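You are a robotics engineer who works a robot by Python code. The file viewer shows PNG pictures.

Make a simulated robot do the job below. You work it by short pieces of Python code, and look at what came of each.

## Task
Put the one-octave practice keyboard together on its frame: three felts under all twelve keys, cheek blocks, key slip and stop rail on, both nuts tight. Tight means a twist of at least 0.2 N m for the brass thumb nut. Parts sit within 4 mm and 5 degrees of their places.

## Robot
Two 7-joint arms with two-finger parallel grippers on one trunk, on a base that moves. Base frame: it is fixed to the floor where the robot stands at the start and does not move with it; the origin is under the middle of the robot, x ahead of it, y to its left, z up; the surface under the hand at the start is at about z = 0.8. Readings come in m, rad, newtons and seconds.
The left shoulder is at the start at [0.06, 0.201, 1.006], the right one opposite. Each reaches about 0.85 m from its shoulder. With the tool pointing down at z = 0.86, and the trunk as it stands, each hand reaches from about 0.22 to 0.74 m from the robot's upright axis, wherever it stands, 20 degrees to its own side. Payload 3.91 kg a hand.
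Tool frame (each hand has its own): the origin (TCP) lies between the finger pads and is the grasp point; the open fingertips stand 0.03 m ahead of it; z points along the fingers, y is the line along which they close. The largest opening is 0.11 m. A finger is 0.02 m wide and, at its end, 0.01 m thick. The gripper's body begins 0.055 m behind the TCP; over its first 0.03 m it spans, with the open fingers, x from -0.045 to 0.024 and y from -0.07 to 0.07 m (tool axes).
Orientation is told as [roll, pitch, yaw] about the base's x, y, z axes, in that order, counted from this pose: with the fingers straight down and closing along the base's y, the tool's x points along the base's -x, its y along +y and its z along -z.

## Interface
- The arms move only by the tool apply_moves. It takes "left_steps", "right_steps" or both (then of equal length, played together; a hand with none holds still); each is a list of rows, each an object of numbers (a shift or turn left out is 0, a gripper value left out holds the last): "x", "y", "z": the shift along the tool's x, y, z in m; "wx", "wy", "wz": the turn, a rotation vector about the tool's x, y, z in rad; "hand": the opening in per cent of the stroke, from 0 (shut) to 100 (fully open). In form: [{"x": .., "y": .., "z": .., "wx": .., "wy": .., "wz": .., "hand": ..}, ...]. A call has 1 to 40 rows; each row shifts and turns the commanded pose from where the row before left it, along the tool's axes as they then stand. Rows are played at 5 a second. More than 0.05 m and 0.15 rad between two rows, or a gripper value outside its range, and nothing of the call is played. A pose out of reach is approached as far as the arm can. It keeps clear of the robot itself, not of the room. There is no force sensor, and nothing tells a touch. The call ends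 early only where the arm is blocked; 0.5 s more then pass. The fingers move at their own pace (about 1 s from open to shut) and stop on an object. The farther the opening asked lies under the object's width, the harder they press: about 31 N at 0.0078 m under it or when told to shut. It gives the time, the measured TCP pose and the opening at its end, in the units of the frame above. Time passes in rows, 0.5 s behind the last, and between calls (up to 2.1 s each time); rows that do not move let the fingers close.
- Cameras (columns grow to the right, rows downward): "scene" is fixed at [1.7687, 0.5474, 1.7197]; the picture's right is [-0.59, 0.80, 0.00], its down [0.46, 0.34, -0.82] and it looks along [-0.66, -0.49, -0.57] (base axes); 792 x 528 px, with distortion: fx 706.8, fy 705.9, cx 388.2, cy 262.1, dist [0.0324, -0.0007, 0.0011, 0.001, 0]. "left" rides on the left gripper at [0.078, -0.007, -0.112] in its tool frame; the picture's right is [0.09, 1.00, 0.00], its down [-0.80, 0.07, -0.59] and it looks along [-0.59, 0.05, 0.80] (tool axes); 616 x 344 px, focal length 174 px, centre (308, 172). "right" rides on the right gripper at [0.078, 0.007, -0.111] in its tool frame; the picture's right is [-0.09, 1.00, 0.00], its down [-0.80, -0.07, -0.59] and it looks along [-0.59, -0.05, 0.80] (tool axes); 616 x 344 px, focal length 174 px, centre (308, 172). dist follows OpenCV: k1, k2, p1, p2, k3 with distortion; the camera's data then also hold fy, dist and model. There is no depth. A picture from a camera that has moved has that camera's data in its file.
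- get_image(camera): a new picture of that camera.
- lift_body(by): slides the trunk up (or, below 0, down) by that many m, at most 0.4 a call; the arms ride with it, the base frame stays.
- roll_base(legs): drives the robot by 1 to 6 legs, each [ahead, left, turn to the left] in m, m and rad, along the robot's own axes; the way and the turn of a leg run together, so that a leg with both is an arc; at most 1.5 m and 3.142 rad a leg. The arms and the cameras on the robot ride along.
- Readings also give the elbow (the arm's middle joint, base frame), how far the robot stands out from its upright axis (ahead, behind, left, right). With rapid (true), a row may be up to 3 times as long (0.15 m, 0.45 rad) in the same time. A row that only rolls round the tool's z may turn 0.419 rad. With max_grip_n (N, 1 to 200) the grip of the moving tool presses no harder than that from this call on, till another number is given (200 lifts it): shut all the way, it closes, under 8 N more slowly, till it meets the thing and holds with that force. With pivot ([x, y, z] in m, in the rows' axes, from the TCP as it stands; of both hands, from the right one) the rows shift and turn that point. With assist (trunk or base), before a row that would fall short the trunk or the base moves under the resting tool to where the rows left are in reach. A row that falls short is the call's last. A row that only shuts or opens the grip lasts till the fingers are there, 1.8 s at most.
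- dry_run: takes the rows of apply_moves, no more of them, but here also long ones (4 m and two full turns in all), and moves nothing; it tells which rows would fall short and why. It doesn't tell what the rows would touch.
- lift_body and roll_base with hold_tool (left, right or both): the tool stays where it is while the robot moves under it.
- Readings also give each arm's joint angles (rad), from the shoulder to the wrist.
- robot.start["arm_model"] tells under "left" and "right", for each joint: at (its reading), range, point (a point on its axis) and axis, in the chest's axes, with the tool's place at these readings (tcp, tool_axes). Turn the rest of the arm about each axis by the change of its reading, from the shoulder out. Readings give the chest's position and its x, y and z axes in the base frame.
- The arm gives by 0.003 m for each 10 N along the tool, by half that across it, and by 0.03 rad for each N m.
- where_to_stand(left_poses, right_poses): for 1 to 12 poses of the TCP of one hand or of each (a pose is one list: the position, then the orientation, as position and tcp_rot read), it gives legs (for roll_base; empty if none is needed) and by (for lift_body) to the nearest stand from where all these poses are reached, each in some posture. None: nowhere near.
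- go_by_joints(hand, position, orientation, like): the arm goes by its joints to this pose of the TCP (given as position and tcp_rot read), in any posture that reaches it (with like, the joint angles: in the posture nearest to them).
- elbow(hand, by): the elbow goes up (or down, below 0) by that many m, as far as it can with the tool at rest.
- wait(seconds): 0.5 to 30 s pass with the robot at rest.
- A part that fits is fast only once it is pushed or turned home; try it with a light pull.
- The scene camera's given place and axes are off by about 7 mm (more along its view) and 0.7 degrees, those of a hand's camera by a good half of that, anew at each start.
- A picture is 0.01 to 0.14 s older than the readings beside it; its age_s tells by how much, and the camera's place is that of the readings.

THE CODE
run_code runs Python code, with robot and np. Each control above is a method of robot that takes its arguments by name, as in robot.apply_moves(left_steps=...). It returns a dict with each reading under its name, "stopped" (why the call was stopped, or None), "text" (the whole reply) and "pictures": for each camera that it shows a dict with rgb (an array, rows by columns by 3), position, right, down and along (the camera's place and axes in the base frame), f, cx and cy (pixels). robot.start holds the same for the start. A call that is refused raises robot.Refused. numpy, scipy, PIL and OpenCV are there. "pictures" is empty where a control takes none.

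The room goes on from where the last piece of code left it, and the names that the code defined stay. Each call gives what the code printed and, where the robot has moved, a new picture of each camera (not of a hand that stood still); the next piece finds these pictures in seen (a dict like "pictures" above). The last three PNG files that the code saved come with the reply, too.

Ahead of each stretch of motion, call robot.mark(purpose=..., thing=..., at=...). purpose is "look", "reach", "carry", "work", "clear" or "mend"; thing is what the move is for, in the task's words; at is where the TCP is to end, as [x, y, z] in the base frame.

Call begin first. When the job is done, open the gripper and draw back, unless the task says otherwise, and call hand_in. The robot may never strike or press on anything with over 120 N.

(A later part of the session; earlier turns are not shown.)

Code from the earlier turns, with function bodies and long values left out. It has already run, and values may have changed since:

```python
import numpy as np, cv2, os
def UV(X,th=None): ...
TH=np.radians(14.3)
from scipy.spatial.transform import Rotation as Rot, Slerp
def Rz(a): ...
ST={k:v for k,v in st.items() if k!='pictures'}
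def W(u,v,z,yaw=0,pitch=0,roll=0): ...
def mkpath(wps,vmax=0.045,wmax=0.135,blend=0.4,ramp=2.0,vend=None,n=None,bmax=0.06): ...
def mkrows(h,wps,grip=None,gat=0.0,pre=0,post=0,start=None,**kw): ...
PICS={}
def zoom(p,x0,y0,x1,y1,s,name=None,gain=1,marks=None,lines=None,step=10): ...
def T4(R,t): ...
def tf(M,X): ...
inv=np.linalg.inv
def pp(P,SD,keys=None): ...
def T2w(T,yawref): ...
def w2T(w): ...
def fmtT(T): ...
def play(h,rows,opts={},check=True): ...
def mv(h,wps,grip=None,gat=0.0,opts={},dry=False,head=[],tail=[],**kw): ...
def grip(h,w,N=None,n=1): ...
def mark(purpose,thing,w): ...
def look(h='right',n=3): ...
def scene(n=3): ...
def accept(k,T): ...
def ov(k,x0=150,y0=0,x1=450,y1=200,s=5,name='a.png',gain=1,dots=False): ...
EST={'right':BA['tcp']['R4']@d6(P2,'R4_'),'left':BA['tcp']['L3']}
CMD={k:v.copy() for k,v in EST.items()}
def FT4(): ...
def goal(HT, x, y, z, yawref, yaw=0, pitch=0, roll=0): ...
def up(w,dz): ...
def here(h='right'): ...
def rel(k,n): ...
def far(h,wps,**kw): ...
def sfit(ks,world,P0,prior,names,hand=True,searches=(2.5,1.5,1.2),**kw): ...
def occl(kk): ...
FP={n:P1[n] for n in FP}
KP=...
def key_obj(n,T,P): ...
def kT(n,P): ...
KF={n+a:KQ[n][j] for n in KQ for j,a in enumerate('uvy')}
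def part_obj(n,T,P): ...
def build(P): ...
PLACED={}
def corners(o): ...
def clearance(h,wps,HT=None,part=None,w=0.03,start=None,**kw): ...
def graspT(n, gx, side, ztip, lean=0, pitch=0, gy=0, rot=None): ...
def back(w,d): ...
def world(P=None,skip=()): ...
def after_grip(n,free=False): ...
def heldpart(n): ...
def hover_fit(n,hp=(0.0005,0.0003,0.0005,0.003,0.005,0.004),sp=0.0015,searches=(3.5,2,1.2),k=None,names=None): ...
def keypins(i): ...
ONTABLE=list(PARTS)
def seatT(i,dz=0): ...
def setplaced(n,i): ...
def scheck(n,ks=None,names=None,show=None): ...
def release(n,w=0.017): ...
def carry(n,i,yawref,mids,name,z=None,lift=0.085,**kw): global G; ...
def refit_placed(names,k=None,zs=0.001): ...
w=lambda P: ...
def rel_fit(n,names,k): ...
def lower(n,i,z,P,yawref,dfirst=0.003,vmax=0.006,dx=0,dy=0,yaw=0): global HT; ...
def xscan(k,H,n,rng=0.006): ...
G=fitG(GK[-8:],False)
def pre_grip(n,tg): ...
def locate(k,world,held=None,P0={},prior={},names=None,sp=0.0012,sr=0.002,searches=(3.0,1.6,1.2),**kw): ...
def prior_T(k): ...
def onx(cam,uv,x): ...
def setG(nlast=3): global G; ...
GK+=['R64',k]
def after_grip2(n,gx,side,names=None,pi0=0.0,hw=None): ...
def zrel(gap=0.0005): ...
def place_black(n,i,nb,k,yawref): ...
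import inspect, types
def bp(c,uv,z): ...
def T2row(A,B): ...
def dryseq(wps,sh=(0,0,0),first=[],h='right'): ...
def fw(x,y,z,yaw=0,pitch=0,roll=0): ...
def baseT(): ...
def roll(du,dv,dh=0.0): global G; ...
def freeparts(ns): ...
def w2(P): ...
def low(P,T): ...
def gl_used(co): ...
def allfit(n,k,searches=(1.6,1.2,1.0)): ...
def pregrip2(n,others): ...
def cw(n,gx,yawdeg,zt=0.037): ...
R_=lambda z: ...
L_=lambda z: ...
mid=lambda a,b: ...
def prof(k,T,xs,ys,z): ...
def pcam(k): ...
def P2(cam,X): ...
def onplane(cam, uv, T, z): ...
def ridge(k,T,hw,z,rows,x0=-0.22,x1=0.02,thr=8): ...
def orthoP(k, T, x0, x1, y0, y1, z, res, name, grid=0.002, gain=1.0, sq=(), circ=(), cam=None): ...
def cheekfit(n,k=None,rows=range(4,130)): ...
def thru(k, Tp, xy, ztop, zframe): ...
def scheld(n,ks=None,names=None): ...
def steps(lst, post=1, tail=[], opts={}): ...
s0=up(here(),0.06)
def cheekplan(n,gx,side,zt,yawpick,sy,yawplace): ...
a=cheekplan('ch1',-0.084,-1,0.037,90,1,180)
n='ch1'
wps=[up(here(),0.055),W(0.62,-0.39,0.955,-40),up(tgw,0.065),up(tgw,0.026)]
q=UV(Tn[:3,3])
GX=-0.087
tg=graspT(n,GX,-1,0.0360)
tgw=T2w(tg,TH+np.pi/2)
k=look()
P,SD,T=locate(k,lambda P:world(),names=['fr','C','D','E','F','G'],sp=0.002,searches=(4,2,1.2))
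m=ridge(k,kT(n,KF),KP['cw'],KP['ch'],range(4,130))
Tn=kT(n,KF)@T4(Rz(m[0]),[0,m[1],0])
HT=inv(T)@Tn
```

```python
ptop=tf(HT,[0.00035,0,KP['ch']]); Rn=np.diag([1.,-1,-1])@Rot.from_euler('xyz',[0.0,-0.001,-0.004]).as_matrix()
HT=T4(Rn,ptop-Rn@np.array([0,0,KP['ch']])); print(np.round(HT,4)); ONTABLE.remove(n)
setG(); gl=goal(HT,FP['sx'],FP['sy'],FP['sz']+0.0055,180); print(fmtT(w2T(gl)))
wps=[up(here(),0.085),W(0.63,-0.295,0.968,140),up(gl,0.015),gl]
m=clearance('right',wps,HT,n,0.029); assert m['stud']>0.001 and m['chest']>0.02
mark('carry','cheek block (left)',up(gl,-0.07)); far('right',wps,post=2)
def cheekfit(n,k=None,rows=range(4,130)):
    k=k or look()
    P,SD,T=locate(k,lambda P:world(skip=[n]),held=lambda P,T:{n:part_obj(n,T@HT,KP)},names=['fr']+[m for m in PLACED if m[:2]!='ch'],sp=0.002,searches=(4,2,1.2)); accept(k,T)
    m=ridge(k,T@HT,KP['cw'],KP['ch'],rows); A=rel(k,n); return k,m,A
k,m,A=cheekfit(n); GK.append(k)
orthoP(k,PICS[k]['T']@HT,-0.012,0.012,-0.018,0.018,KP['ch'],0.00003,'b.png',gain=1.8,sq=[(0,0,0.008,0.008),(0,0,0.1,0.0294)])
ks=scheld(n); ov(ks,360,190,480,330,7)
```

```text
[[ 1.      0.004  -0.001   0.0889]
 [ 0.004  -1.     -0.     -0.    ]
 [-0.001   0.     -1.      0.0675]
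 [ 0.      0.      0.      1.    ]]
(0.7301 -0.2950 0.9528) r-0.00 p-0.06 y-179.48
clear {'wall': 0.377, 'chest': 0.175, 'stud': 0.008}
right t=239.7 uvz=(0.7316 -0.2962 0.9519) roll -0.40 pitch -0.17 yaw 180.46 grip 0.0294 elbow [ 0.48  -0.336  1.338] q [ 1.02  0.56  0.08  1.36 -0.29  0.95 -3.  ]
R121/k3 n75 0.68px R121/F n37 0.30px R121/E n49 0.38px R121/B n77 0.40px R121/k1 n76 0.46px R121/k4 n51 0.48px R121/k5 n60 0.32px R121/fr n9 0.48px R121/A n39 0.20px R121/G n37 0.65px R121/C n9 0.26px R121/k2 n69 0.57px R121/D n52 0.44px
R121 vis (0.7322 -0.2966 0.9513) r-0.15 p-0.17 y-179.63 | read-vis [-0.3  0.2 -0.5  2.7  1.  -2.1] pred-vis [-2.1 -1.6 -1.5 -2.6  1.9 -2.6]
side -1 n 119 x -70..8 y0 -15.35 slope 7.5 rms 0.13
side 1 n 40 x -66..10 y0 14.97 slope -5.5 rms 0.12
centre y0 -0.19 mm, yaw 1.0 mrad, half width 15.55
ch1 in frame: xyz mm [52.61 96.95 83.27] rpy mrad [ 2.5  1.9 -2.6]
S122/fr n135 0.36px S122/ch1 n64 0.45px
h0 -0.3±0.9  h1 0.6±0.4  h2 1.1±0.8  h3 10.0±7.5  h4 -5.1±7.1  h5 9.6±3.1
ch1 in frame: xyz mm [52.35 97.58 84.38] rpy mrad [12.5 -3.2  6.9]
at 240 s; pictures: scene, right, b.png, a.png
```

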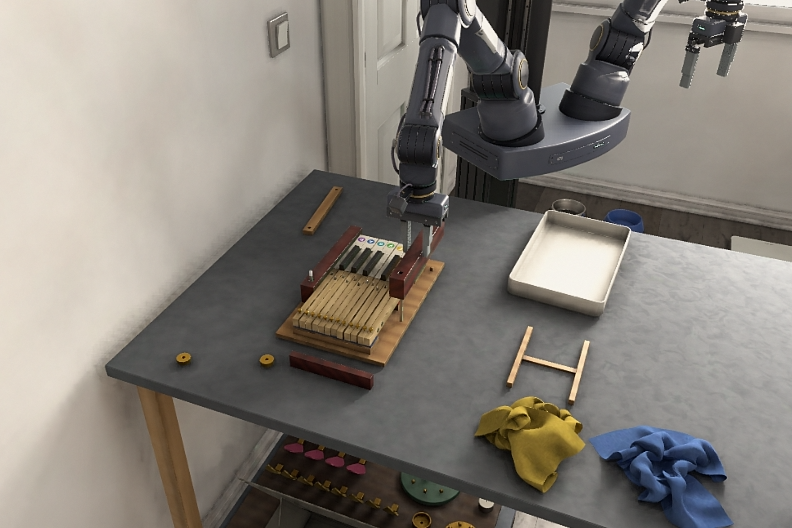

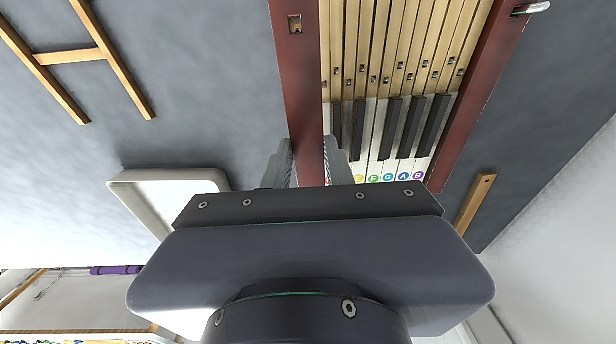

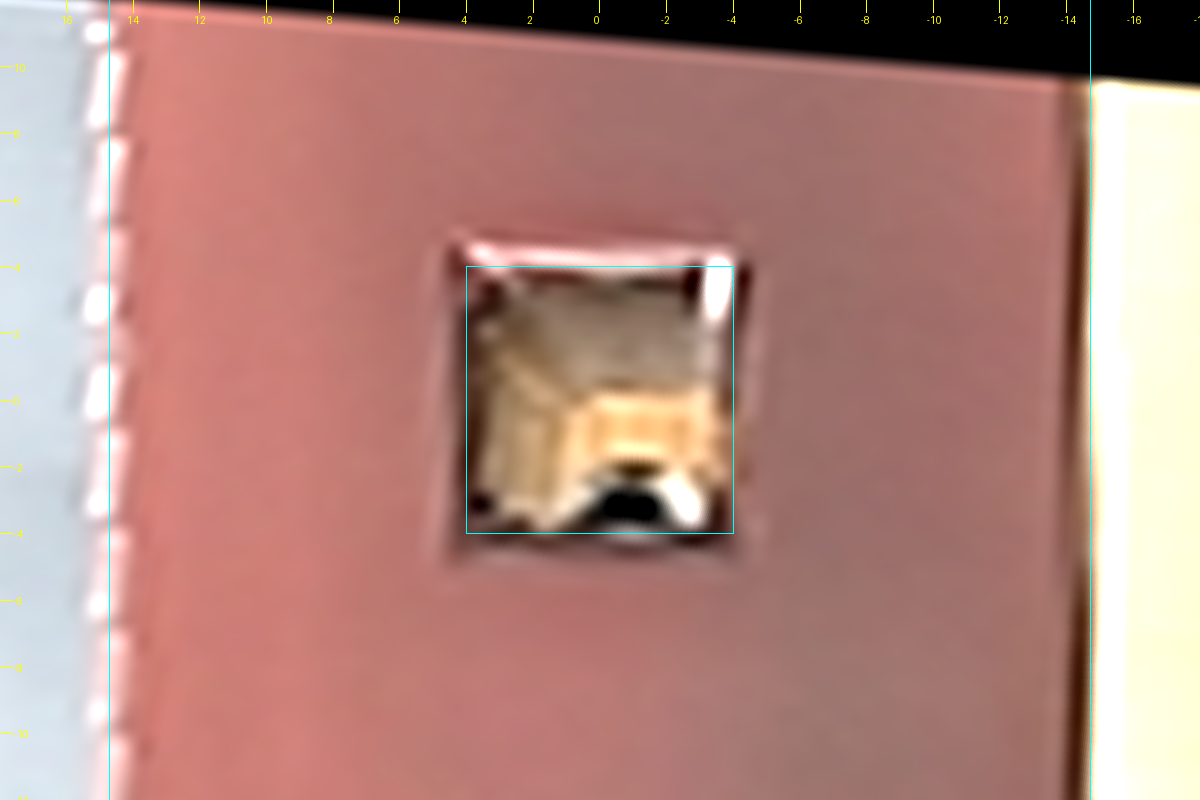

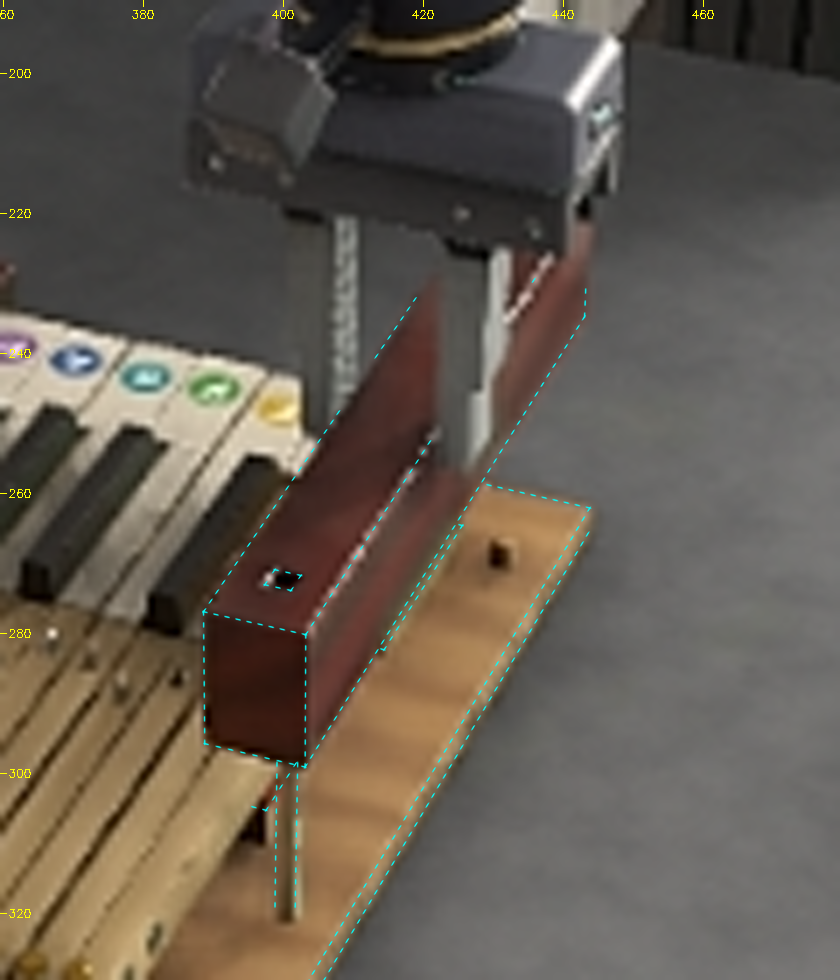

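```python
Tp=PICS[k]['T']@HT
thru(k,Tp,(-0.0040,-0.0010),KP['ch'],FP['sz']-0.001)
print('bottom opening corner'); thru(k,Tp,(0.0002,0.0010),KP['ch'],A[2,3])
print('ch2 before:'); Tq=PICS['R109']['sc'][1]['ch2']['T']; thru('R109',Tq,(0.00165,0.0011),KP['ch'],0.0829)
```

```text
in part [-1.81  1.27 -4.87] in frame [50.79 98.23 78.41]
bottom opening corner
in part [ 3.51  3.68 -0.  ] in frame [ 56.12 100.62  83.27]
ch2 before:
in part [3.22 3.68 0.02] in frame [ 55.16 -94.91  82.9 ]
at 240 s; pictures: none, as the robot has not moved
```

```python
steps([(-0.0015,0.0012,-0.0018)],post=1)
k,m,A=cheekfit(n)
orthoP(k,PICS[k]['T']@HT,-0.008,0.008,-0.008,0.008,KP['ch'],0.00002,'b.png',gain=1.8,sq=[(0,0,0.008,0.008)],grid=0.001)
```

```text
right t=240.2 uvz=(0.7290 -0.2944 0.9494) roll -0.29 pitch -0.06 yaw 180.34 grip 0.0294 elbow [ 0.478 -0.336  1.341] q [ 1.02  0.56  0.07  1.37 -0.29  0.94 -2.99]
R123/k3 n75 0.69px R123/F n37 0.29px R123/E n50 0.29px R123/B n77 0.40px R123/k1 n75 0.53px R123/k4 n56 0.31px R123/k5 n65 0.36px R123/fr n5 0.20px R123/A n38 0.22px R123/G n38 0.63px R123/C n9 0.36px R123/k2 n70 0.59px R123/D n71 0.34px
R123 vis (0.7308 -0.2959 0.9499) r-0.08 p-0.08 y-179.77 | read-vis [-1.2 -0.9  0.4  2.7  1.4 -2.9] pred-vis [-0.2 -0.5  0.5  1.2 -1.4 -2.5]
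side -1 n 121 x -70..8 y0 -15.34 slope 7.3 rms 0.13
side 1 n 38 x -66..10 y0 14.98 slope -5.5 rms 0.12
centre y0 -0.18 mm, yaw 0.9 mrad, half width 15.55
ch1 in frame: xyz mm [51.39 97.35 82.06] rpy mrad [ 1.4  0.5 -5.1]
at 240 s; pictures: scene, b.png
```

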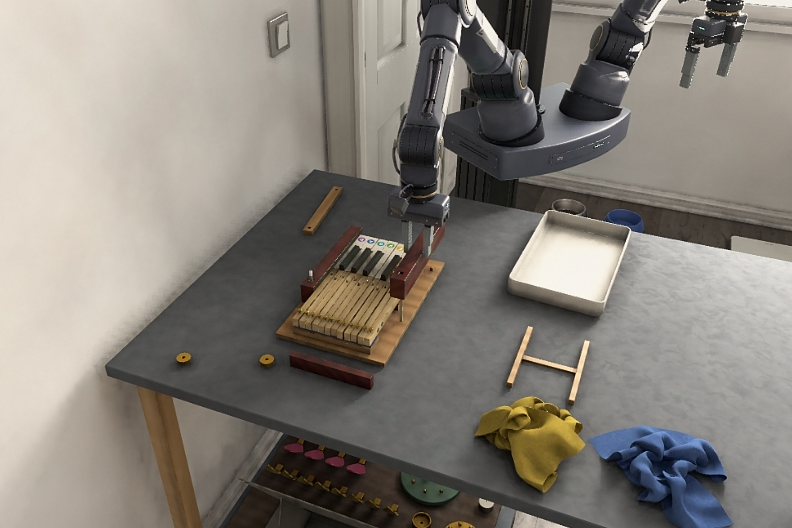

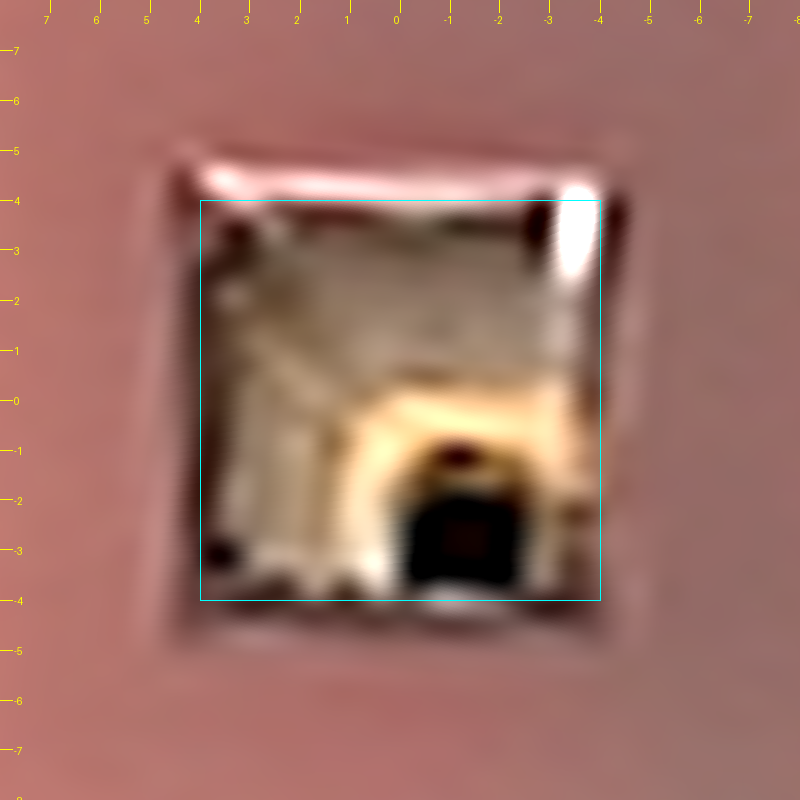

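```python
steps([(-0.0004,0.0006,-0.001,0.002),(0,0,-0.001),(0,0,-0.002),(0,0,-0.004),(0,0,-0.004)],post=1)
k,m,A=cheekfit(n)
orthoP(k,PICS[k]['T']@HT,-0.008,0.008,-0.008,0.008,KP['ch'],0.00002,'b.png',gain=1.8,sq=[(0,0,0.008,0.008)],grid=0.001)
ks=scheld(n)
```

```text
right t=241.5 uvz=(0.7297 -0.2934 0.9388) roll -0.17 pitch 0.06 yaw 180.34 grip 0.0294 elbow [ 0.484 -0.337  1.335] q [ 1.02  0.58  0.07  1.38 -0.3   0.91 -2.98]
R124/k3 n91 0.65px R124/F n36 0.29px R124/E n61 0.31px R124/B n76 0.33px R124/k1 n78 0.54px R124/k4 n67 0.42px R124/k5 n79 0.36px R124/fr n6 0.40px R124/A n50 0.23px R124/G n37 0.67px R124/C n14 0.44px R124/k2 n71 0.58px R124/D n81 0.28px
R124 vis (0.7296 -0.2940 0.9397) r0.05 p-0.06 y-179.89 | read-vis [-0.5 -0.4  0.6  2.8  3.  -3.7] pred-vis [ 0.8  1.3  1.7  2.2 -0.5 -4.1]
side -1 n 120 x -70..8 y0 -15.21 slope 7.1 rms 0.16
side 1 n 42 x -67..10 y0 14.96 slope -5.8 rms 0.12
centre y0 -0.12 mm, yaw 0.6 mrad, half width 15.47
ch1 in frame: xyz mm [50.2  98.95 71.84] rpy mrad [-0.8 -0.  -7.2]
S125/fr n134 0.37px S125/ch1 n71 0.35px
h0 -0.4±0.9  h1 0.9±0.4  h2 0.9±0.8  h3 4.4±7.4  h4 -7.9±6.9  h5 10.8±2.9
ch1 in frame: xyz mm [49.77 99.82 72.7 ] rpy mrad [ 3.5 -7.9  3.6]
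at 242 s; pictures: scene, right, b.png
```

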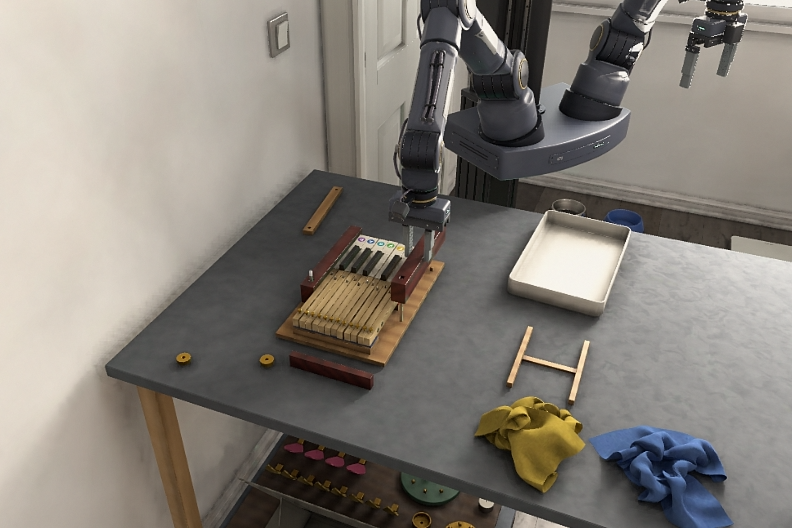

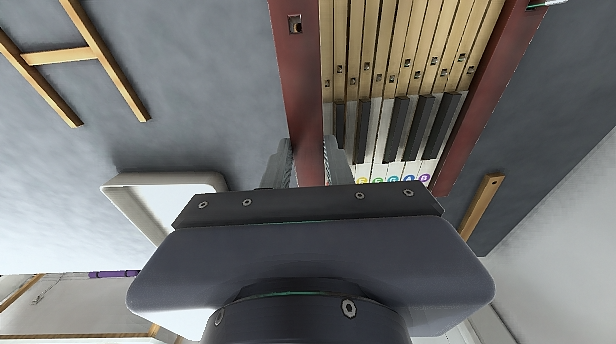

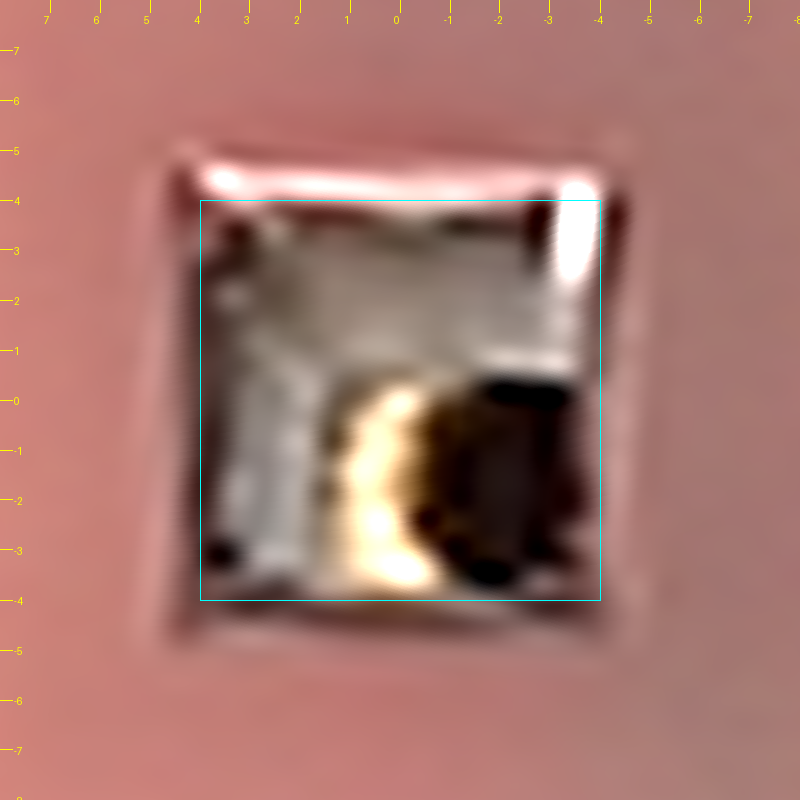

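```python
steps([(0.0004,-0.0008,-0.004,0.003),(0,0,-0.008),(0,0,-0.011),(0,0,-0.011),(0,0,-0.008),(0,0,-0.005)])
k,m,A=cheekfit(n)
ks=scheld(n); ov(ks,370,220,470,330,9)
orthoP(k,FT4(),-0.07,0.07,0.05,0.125,0.0475,0.00012,'b.png',gain=1.3,grid=0.005)
```

```text
right t=243.1 uvz=(0.7288 -0.2942 0.9016) roll -0.17 pitch 0.17 yaw 180.34 grip 0.0298 elbow [ 0.498 -0.349  1.312] q [ 1.11  0.66  0.19  1.37 -0.41  0.86 -2.91]
R126/k3 n120 0.59px R126/F n28 0.20px R126/E n46 0.42px R126/B n70 0.30px R126/k1 n70 0.66px R126/k4 n46 0.45px R126/k5 n88 0.43px R126/fr n3 0.69px R126/A n76 0.32px R126/G n39 0.58px R126/C n11 0.49px R126/k2 n72 0.62px R126/D n64 0.33px
R126 vis (0.7289 -0.2942 0.9025) r-0.05 p0.08 y-179.79 | read-vis [-0.5  0.5  0.2  1.7  2.1 -2.2] pred-vis [ 1.1  0.6  9.8 -1.7 -2.4 -1.4]
side -1 n 8 x -57..-49 y0 -18.32 slope -32.3 rms 0.03
side 1 few 0
ch1 in frame: xyz mm [49.65 99.01 34.88] rpy mrad [ 0.8 -2.4 -5.5]
S127/fr n120 0.36px S127/ch1 n44 0.49px
h0 1.4±0.9  h1 -1.9±0.5  h2 -3.3±0.9  h3 0.4±8.0  h4 14.8±12.1  h5 -13.8±6.1
ch1 in frame: xyz mm [51.08 97.14 31.56] rpy mrad [  1.2  12.5 -19.3]
at 243 s; pictures: scene, right, a.png, b.png
```

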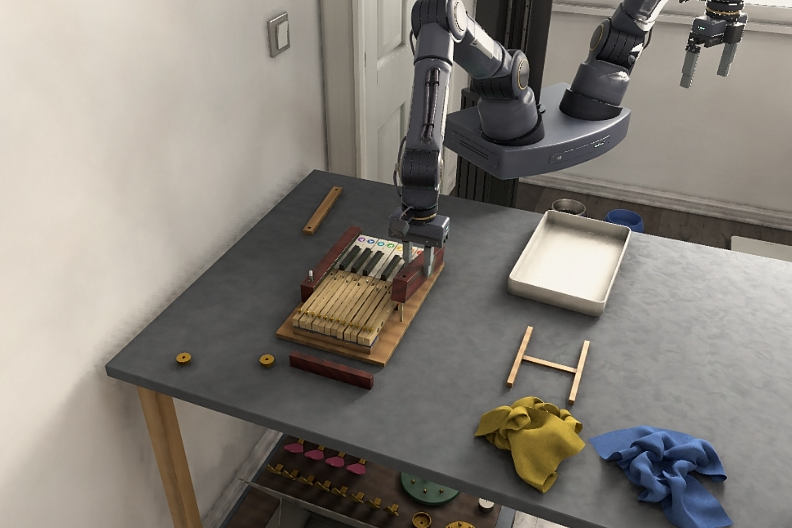

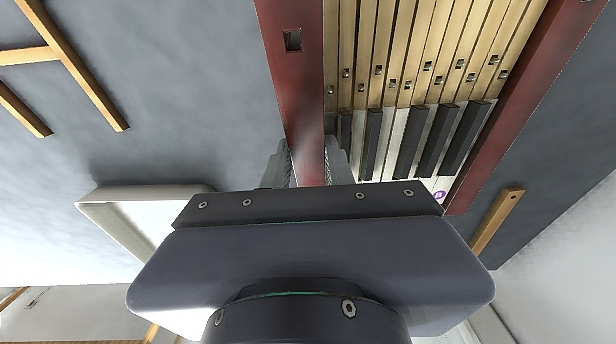

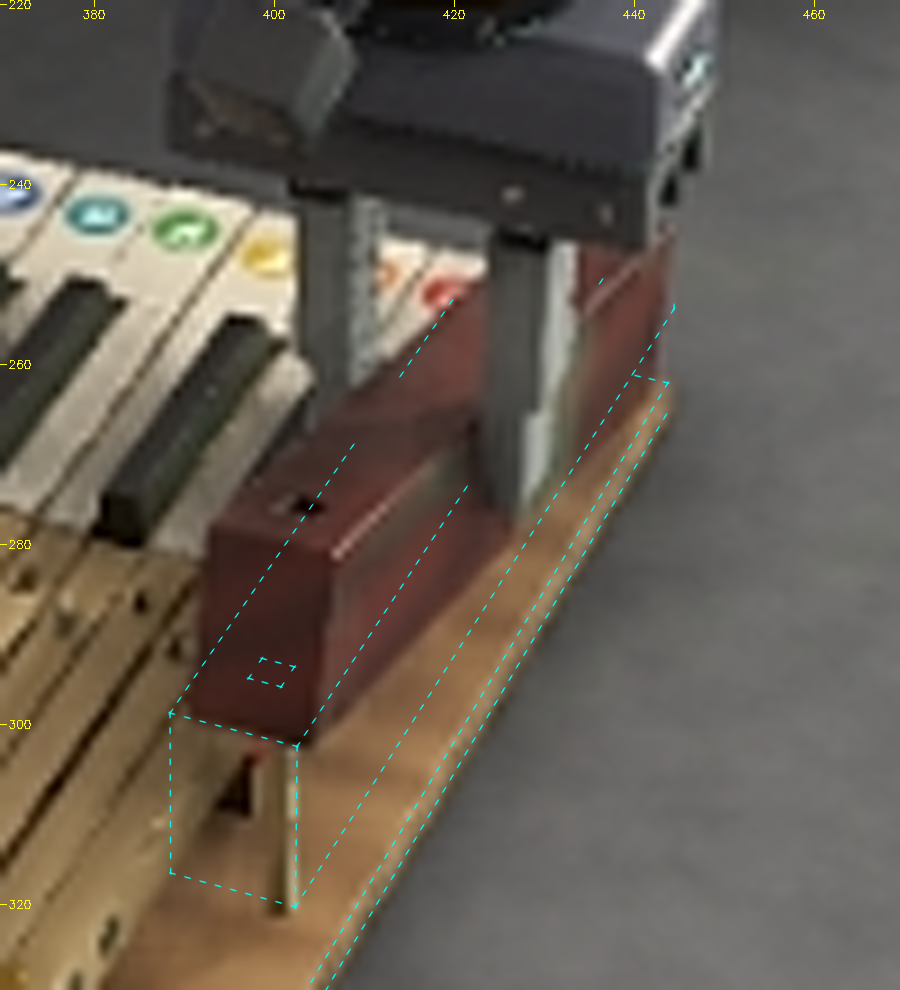

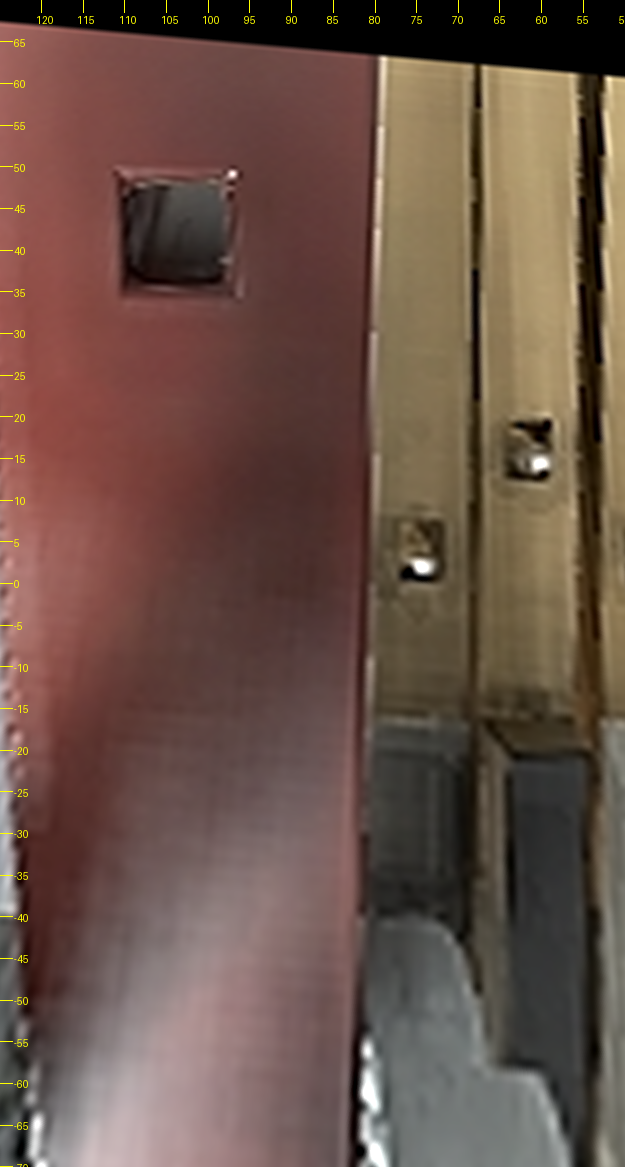

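```python
print(ST['stopped'], ST.get('cut short'), ST['text'][:300])
def chT(P): return FT4()@T4(Rot.from_euler('xyz',[P['ro'],P['pi'],P['ya']]).as_matrix(),[P['x'],P['y'],P['z']])
best=None
for pi0 in (-0.24,-0.28,-0.32):
    P0=dict(x=0.051,y=0.0986,z=0.072,ro=0,pi=pi0,ya=0)
    P,SD=sfit(ks,lambda P:{**world(skip=[n]),n:part_obj(n,chT(P),KP)},P0,dict(x=0.004,y=0.002,z=0.005,ro=0.03,pi=0.05,ya=0.02),['fr',n,'ch2'],searches=(3,2,1.2)); pp(P,SD,list(P0))
Pc=P; Tc=inv(FT4())@chT(P)
print('front bottom',np.round(tf(Tc,[KP['cf'],0,0])*1000,1),'socket',np.round(tf(Tc,[-0.188,0,0])*1000,1))
print('tips in part',np.round(tf(inv(chT(P))@EST['right'],[0,0,0.03])*1000,1))
ov(ks,370,220,470,330,9)
zoom(PICS[ks],270,210,460,370,6,'b.png')
```

```text
None leg 1 t: 243.1
left_position: [0.2148, 0.2186, 1.2108]
left_tcp_rot: [0.0, 0.002, 1.228]
left_grip_width: 0.1097
left_joint angles: [-0.599, 0.541, 0.044, 1.292, -0.302, 1.527, 0.686]
left_elbow: [-0.0508, 0.0551, 1.4293]
right_position: [0.7789, -0.1051, 0.9016]
right_tcp_rot: [-0.003, 0.003, -2.886]
rig
S127/fr n131 0.35px S127/ch2 n68 0.37px S127/ch1 n57 0.33px
x 51.5±2.7  y 100.0±1.0  z 70.0±2.2  ro 17.7±10.7  pi -259.6±5.2  ya 3.1±2.3
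S127/fr n132 0.35px S127/ch2 n68 0.37px S127/ch1 n56 0.31px
x 51.5±2.7  y 100.0±1.0  z 69.9±2.2  ro 17.5±10.8  pi -260.0±5.2  ya 3.2±2.3
S127/fr n132 0.35px S127/ch2 n68 0.37px S127/ch1 n55 0.32px
x 51.5±2.7  y 100.0±1.0  z 70.0±2.2  ro 17.7±10.8  pi -260.8±5.2  ya 3.3±2.3
front bottom [-166.1   99.3   11.9] socket [-130.1   99.4   21.5]
tips in part [-87.2  -0.2  25.6]
at 243 s; pictures: a.png, b.png
```

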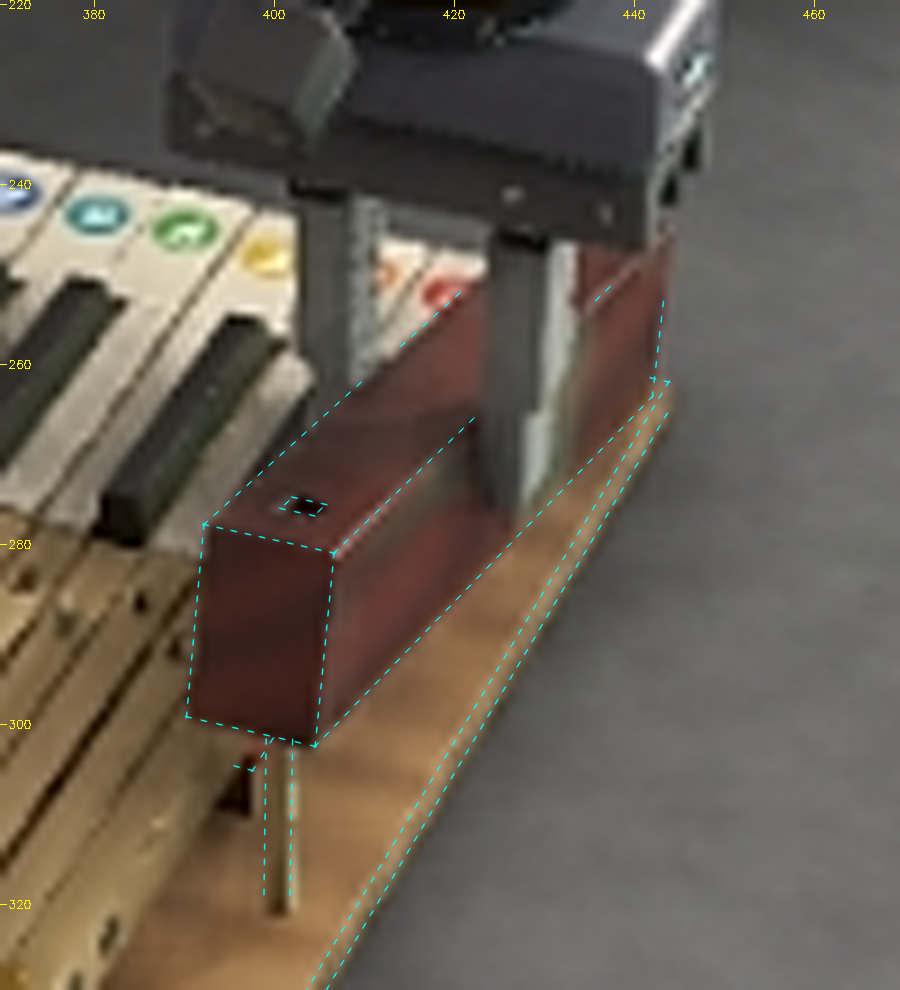

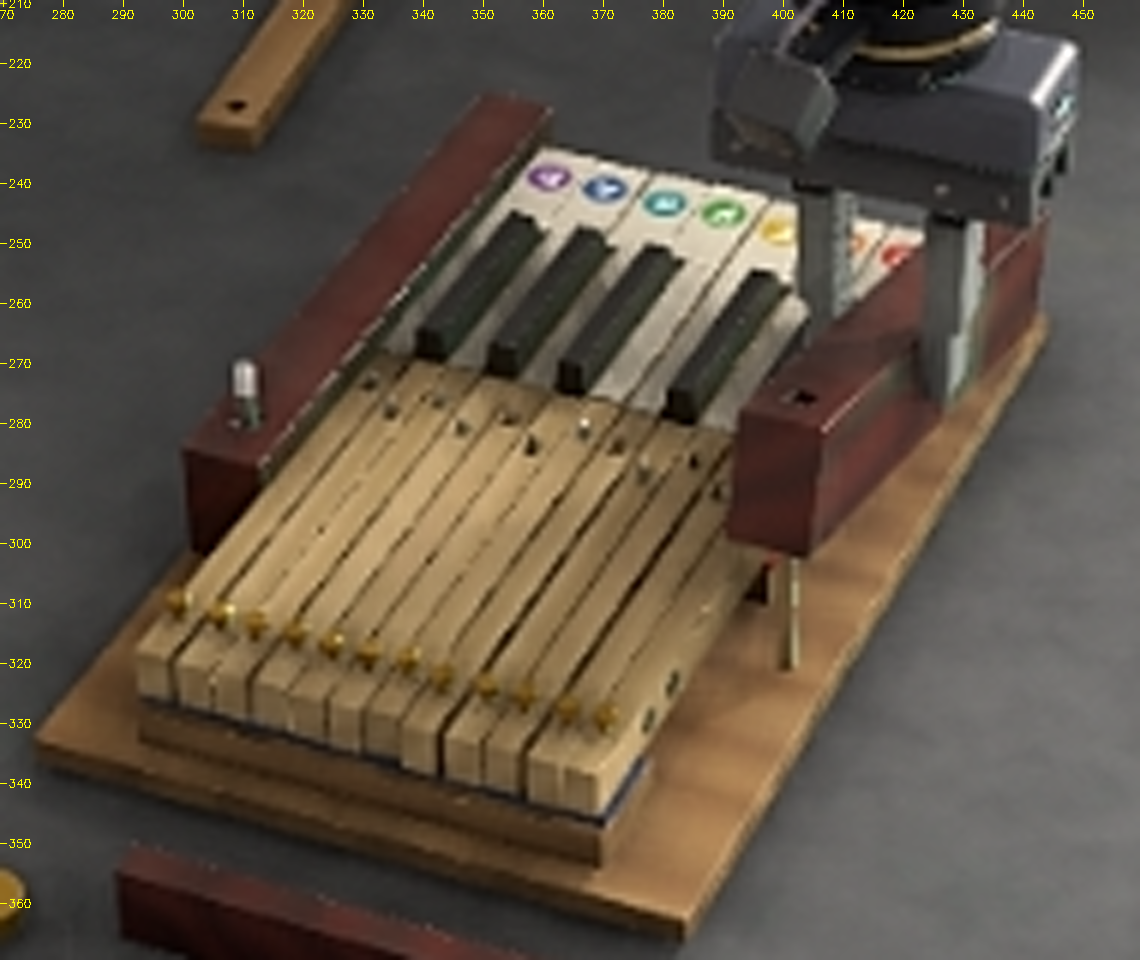

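```python
k=look()
keys=[m for m in PLACED if m[:2]!='ch']
P0={a:Pc[a] for a in ('x','y','z','ro','pi','ya')}
for it in range(2):
    P,SD,T=locate(k,lambda P:{**world(skip=[n]),n:part_obj(n,chT(P),KP)},P0=P0,prior=dict(x=0.002,y=0.001,z=0.002,ro=0.01,pi=0.005,ya=0.004),names=['fr',n]+keys,sp=0.002,searches=(5,3,1.5)); pp(P,SD,list(P0)); P0={a:P[a] for a in P0}
accept(k,T); Pc=P; Tch=chT(P)
print('stud tip in part',np.round(tf(inv(Tch)@FT4(),[FP['sx'],FP['sy'],FP['sz']])*1000,1),'tips in part',np.round(tf(inv(Tch)@T,[0,0,0.03])*1000,1))
print('cmd - actual',np.round(UV((G@CMD['right'])[:3,3]-T[:3,3])*1000,1))
ov(k,200,0,520,220,4)
```

```text
R128/k3 n125 0.62px R128/F n28 0.19px R128/E n46 0.40px R128/B n71 0.35px R128/k1 n85 0.75px R128/k2 n73 0.66px R128/k4 n43 0.45px R128/k5 n88 0.45px R128/A n76 0.31px R128/G n39 0.60px R128/C n51 0.49px R128/ch1 n124 0.55px R128/D n61 0.37px
x 51.8±0.3  y 100.0±0.4  z 69.6±0.6  ro 14.1±9.0  pi -261.6±4.8  ya 3.4±2.6
R128/k3 n125 0.62px R128/F n28 0.19px R128/E n46 0.40px R128/B n71 0.36px R128/k1 n85 0.76px R128/k2 n73 0.66px R128/k4 n44 0.46px R128/k5 n87 0.45px R128/fr n1 0.63px R128/A n76 0.32px R128/G n39 0.59px R128/C n12 0.68px R128/ch1 n80 0.55px R128/D n63 0.37px
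x 52.0±0.3  y 100.1±0.4  z 68.4±0.7  ro 11.4±9.0  pi -261.8±4.8  ya 2.6±2.0
R128 vis (0.7287 -0.2943 0.9022) r0.00 p0.14 y-179.74 | read-vis [-0.2  0.4 -0.1  2.5  1.  -1.2] pred-vis [ 0.2 -0.1 -0.3  0.8 -1.1  1. ]
stud tip in part [ 1.6 -1.4 11. ] tips in part [-87.4  -0.5  27.1]
cmd - actual [ -0.1   0.2 -10.3]
at 243 s; pictures: a.png
```

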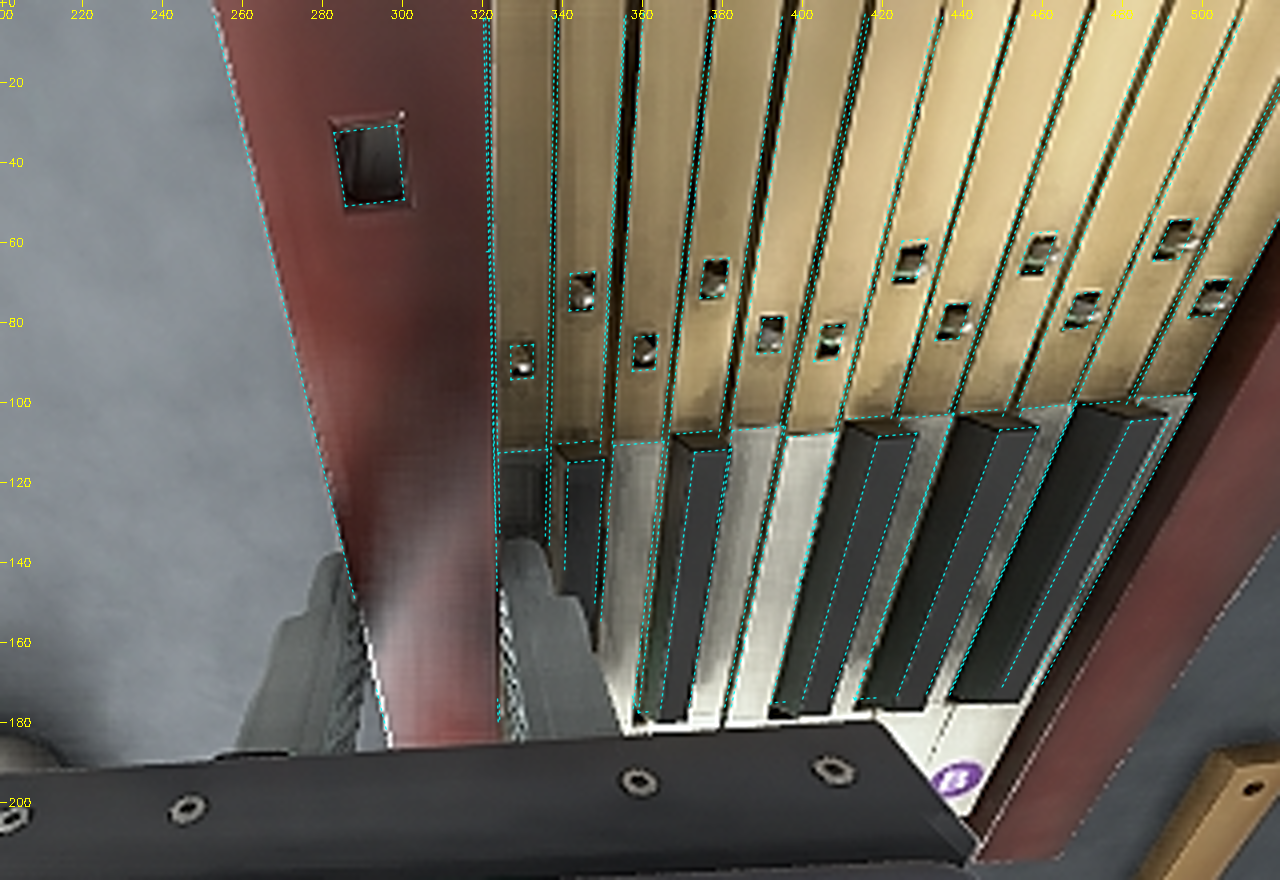

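```python
Tact=EST['right'].copy()
mark('mend','cheek block (left)',up(here(),0.008))
steps([(0,0,0.005),(0,0,0.0047)],post=1)
EST['right']=Tact.copy()
grip('right',0.0345)
k=look(); P0={a:Pc[a] for a in ('x','y','z','ro','pi','ya')}
for it in range(2):
    P,SD,T=locate(k,lambda P:{**world(skip=[n]),n:part_obj(n,chT(P),KP)},P0=P0,prior=dict(x=0.002,y=0.001,z=0.002,ro=0.02,pi=0.01,ya=0.006),names=['fr',n]+keys,sp=0.002,searches=(4,2.5,1.5),verbose=False); pp(P,SD,list(P0)); P0={a:P[a] for a in P0}
accept(k,T); Ph=P; ov(k,200,0,520,220,4)
ks=scene(); P,SD=sfit(ks,lambda P:{**world(skip=[n]),n:part_obj(n,chT(P),KP)},P0,dict(x=0.002,y=0.002,z=0.003,ro=0.03,pi=0.03,ya=0.02),['fr',n,'ch2'],searches=(3,2,1.2)); pp(P,SD,list(P0)); ov(ks,370,220,470,330,8,'b.png')
```

```text
right t=243.9 uvz=(0.7285 -0.2941 0.9030) roll 0.00 pitch -0.34 yaw 180.34 grip 0.0297 elbow [ 0.496 -0.351  1.311] q [ 1.11  0.66  0.19  1.37 -0.41  0.87 -2.92]
right t=244.7 uvz=(0.7286 -0.2938 0.9012) roll -0.34 pitch 0.06 yaw 180.97 grip 0.0347 elbow [ 0.496 -0.353  1.312] q [ 1.11  0.66  0.19  1.38 -0.41  0.85 -2.92]
x 52.9±0.4  y 100.2±0.7  z 68.7±0.8  ro 4.9±14.6  pi -254.7±9.3  ya -6.3±2.9
x 53.6±0.4  y 99.6±0.6  z 72.0±0.6  ro 3.3±14.6  pi -253.0±8.8  ya -9.8±3.0
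R129 vis (0.7289 -0.2946 0.8993) r-0.13 p0.08 y-179.19 | read-vis [ 0.2 -0.6 -1.8  4.3 -0.3 -2.7] pred-vis [-0.2 -0.3 -3.  -2.2  1.1  9.6]
S130/fr n133 0.35px S130/ch2 n68 0.38px S130/ch1 n58 0.36px
x 53.6±1.6  y 100.4±0.7  z 71.9±1.4  ro -15.0±10.1  pi -201.9±5.7  ya -5.8±2.6
at 245 s; pictures: scene, right, a.png, b.png
```

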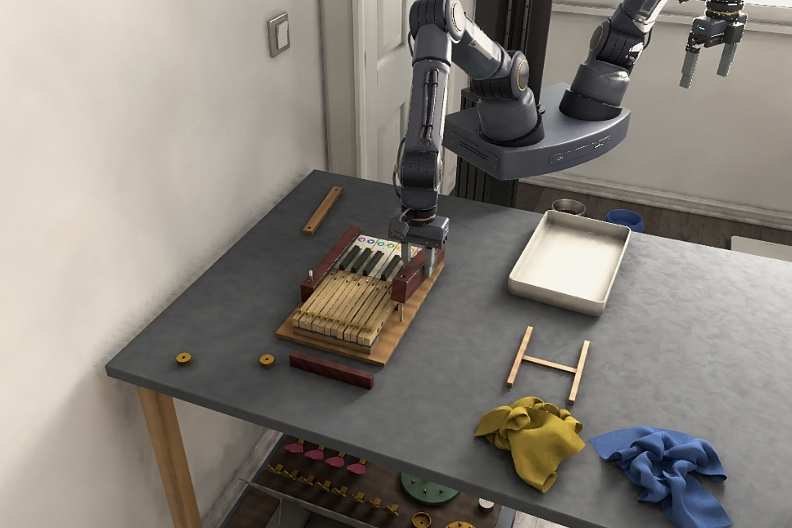

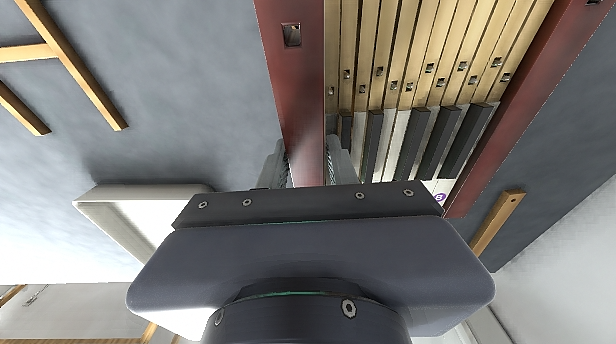

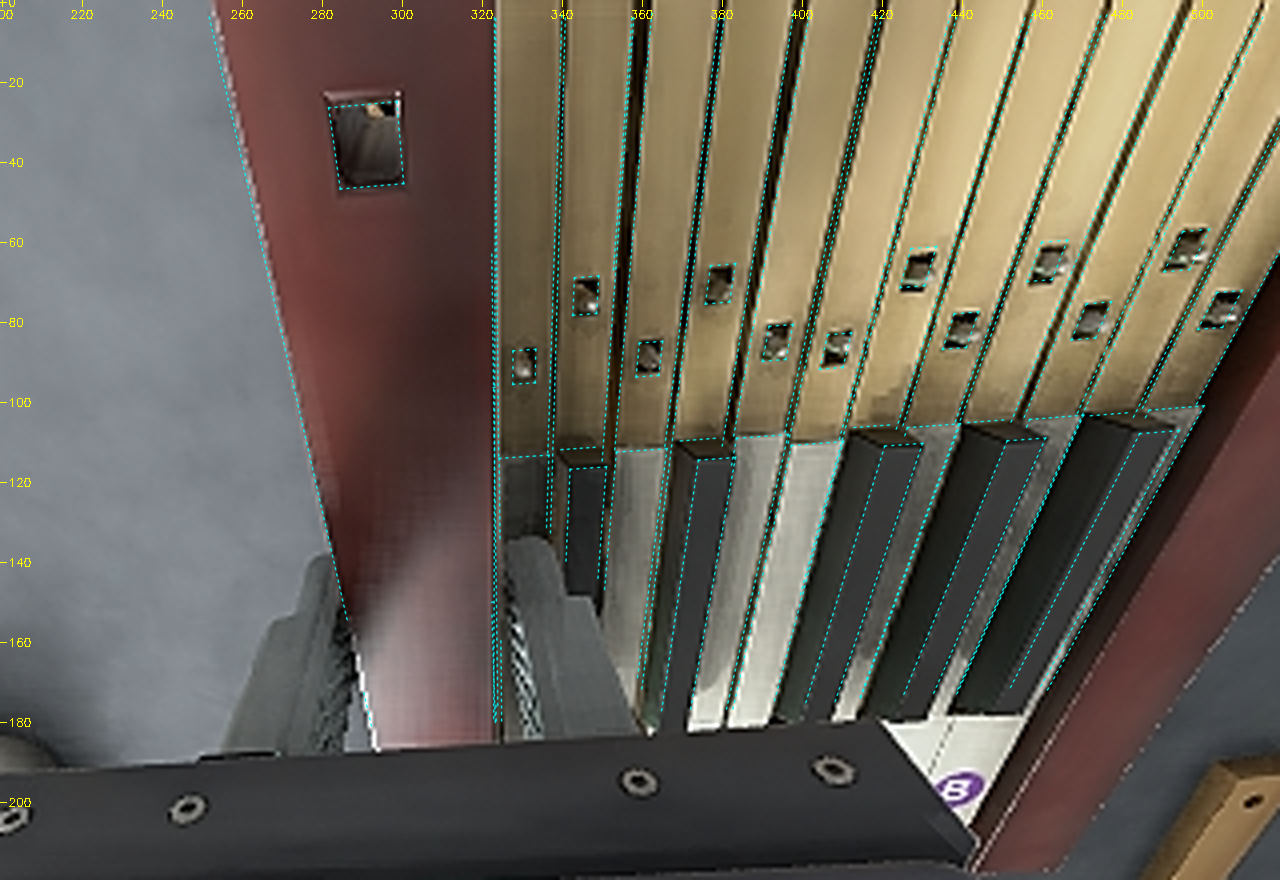

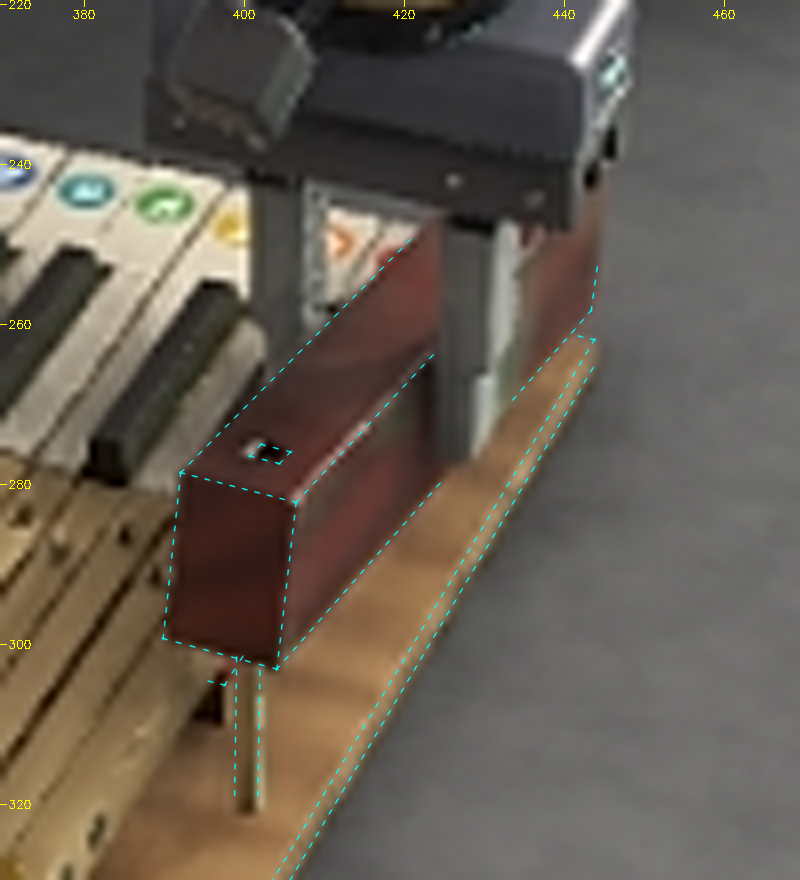

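```python
P0={a:P[a] for a in ('x','y','z','ro','pi','ya')}; P0['ro']=0.0
P,SD,T=locate(k,lambda P:{**world(skip=[n]),n:part_obj(n,chT(P),KP)},P0=P0,prior=dict(x=0.002,y=0.001,z=0.0015,ro=0.015,pi=0.006,ya=0.004),names=['fr',n]+keys,sp=0.002,searches=(4,2.5,1.5),verbose=False); pp(P,SD,list(P0)); accept(k,T); Pc=P
print('tips in part',np.round(tf(inv(chT(P))@T,[0,0,0.03])*1000,1))
Q=dict(P); Q['ro']=0.0; Q['ya']=-0.005
H1=HT.copy(); H1[0,3]=0.085; H1[2,3]=0.0655   # 9 mm deep
Tg=chT(Q)@inv(H1); tgw=T2w(Tg,TH+np.pi); print(fmtT(Tg))
mv('right',[tgw],vmax=0.008,wmax=0.05,dry=True)
```

```text
x 52.4±0.3  y 99.6±0.6  z 69.2±0.8  ro -1.6±12.3  pi -203.8±5.8  ya -7.5±2.8
R129 vis (0.7291 -0.2945 0.8997) r-0.23 p0.06 y-179.23 | read-vis [ 0.  -0.5 -1.3  2.4  0.1 -3.5] pred-vis [-0.4 -0.3 -2.5 -4.1  1.4  8.8]
tips in part [-89.6  -1.5  18.7]
(0.7242 -0.2935 0.9166) r0.05 p11.62 y-179.76
7 every row is in reach
at 245 s; pictures: scene
```

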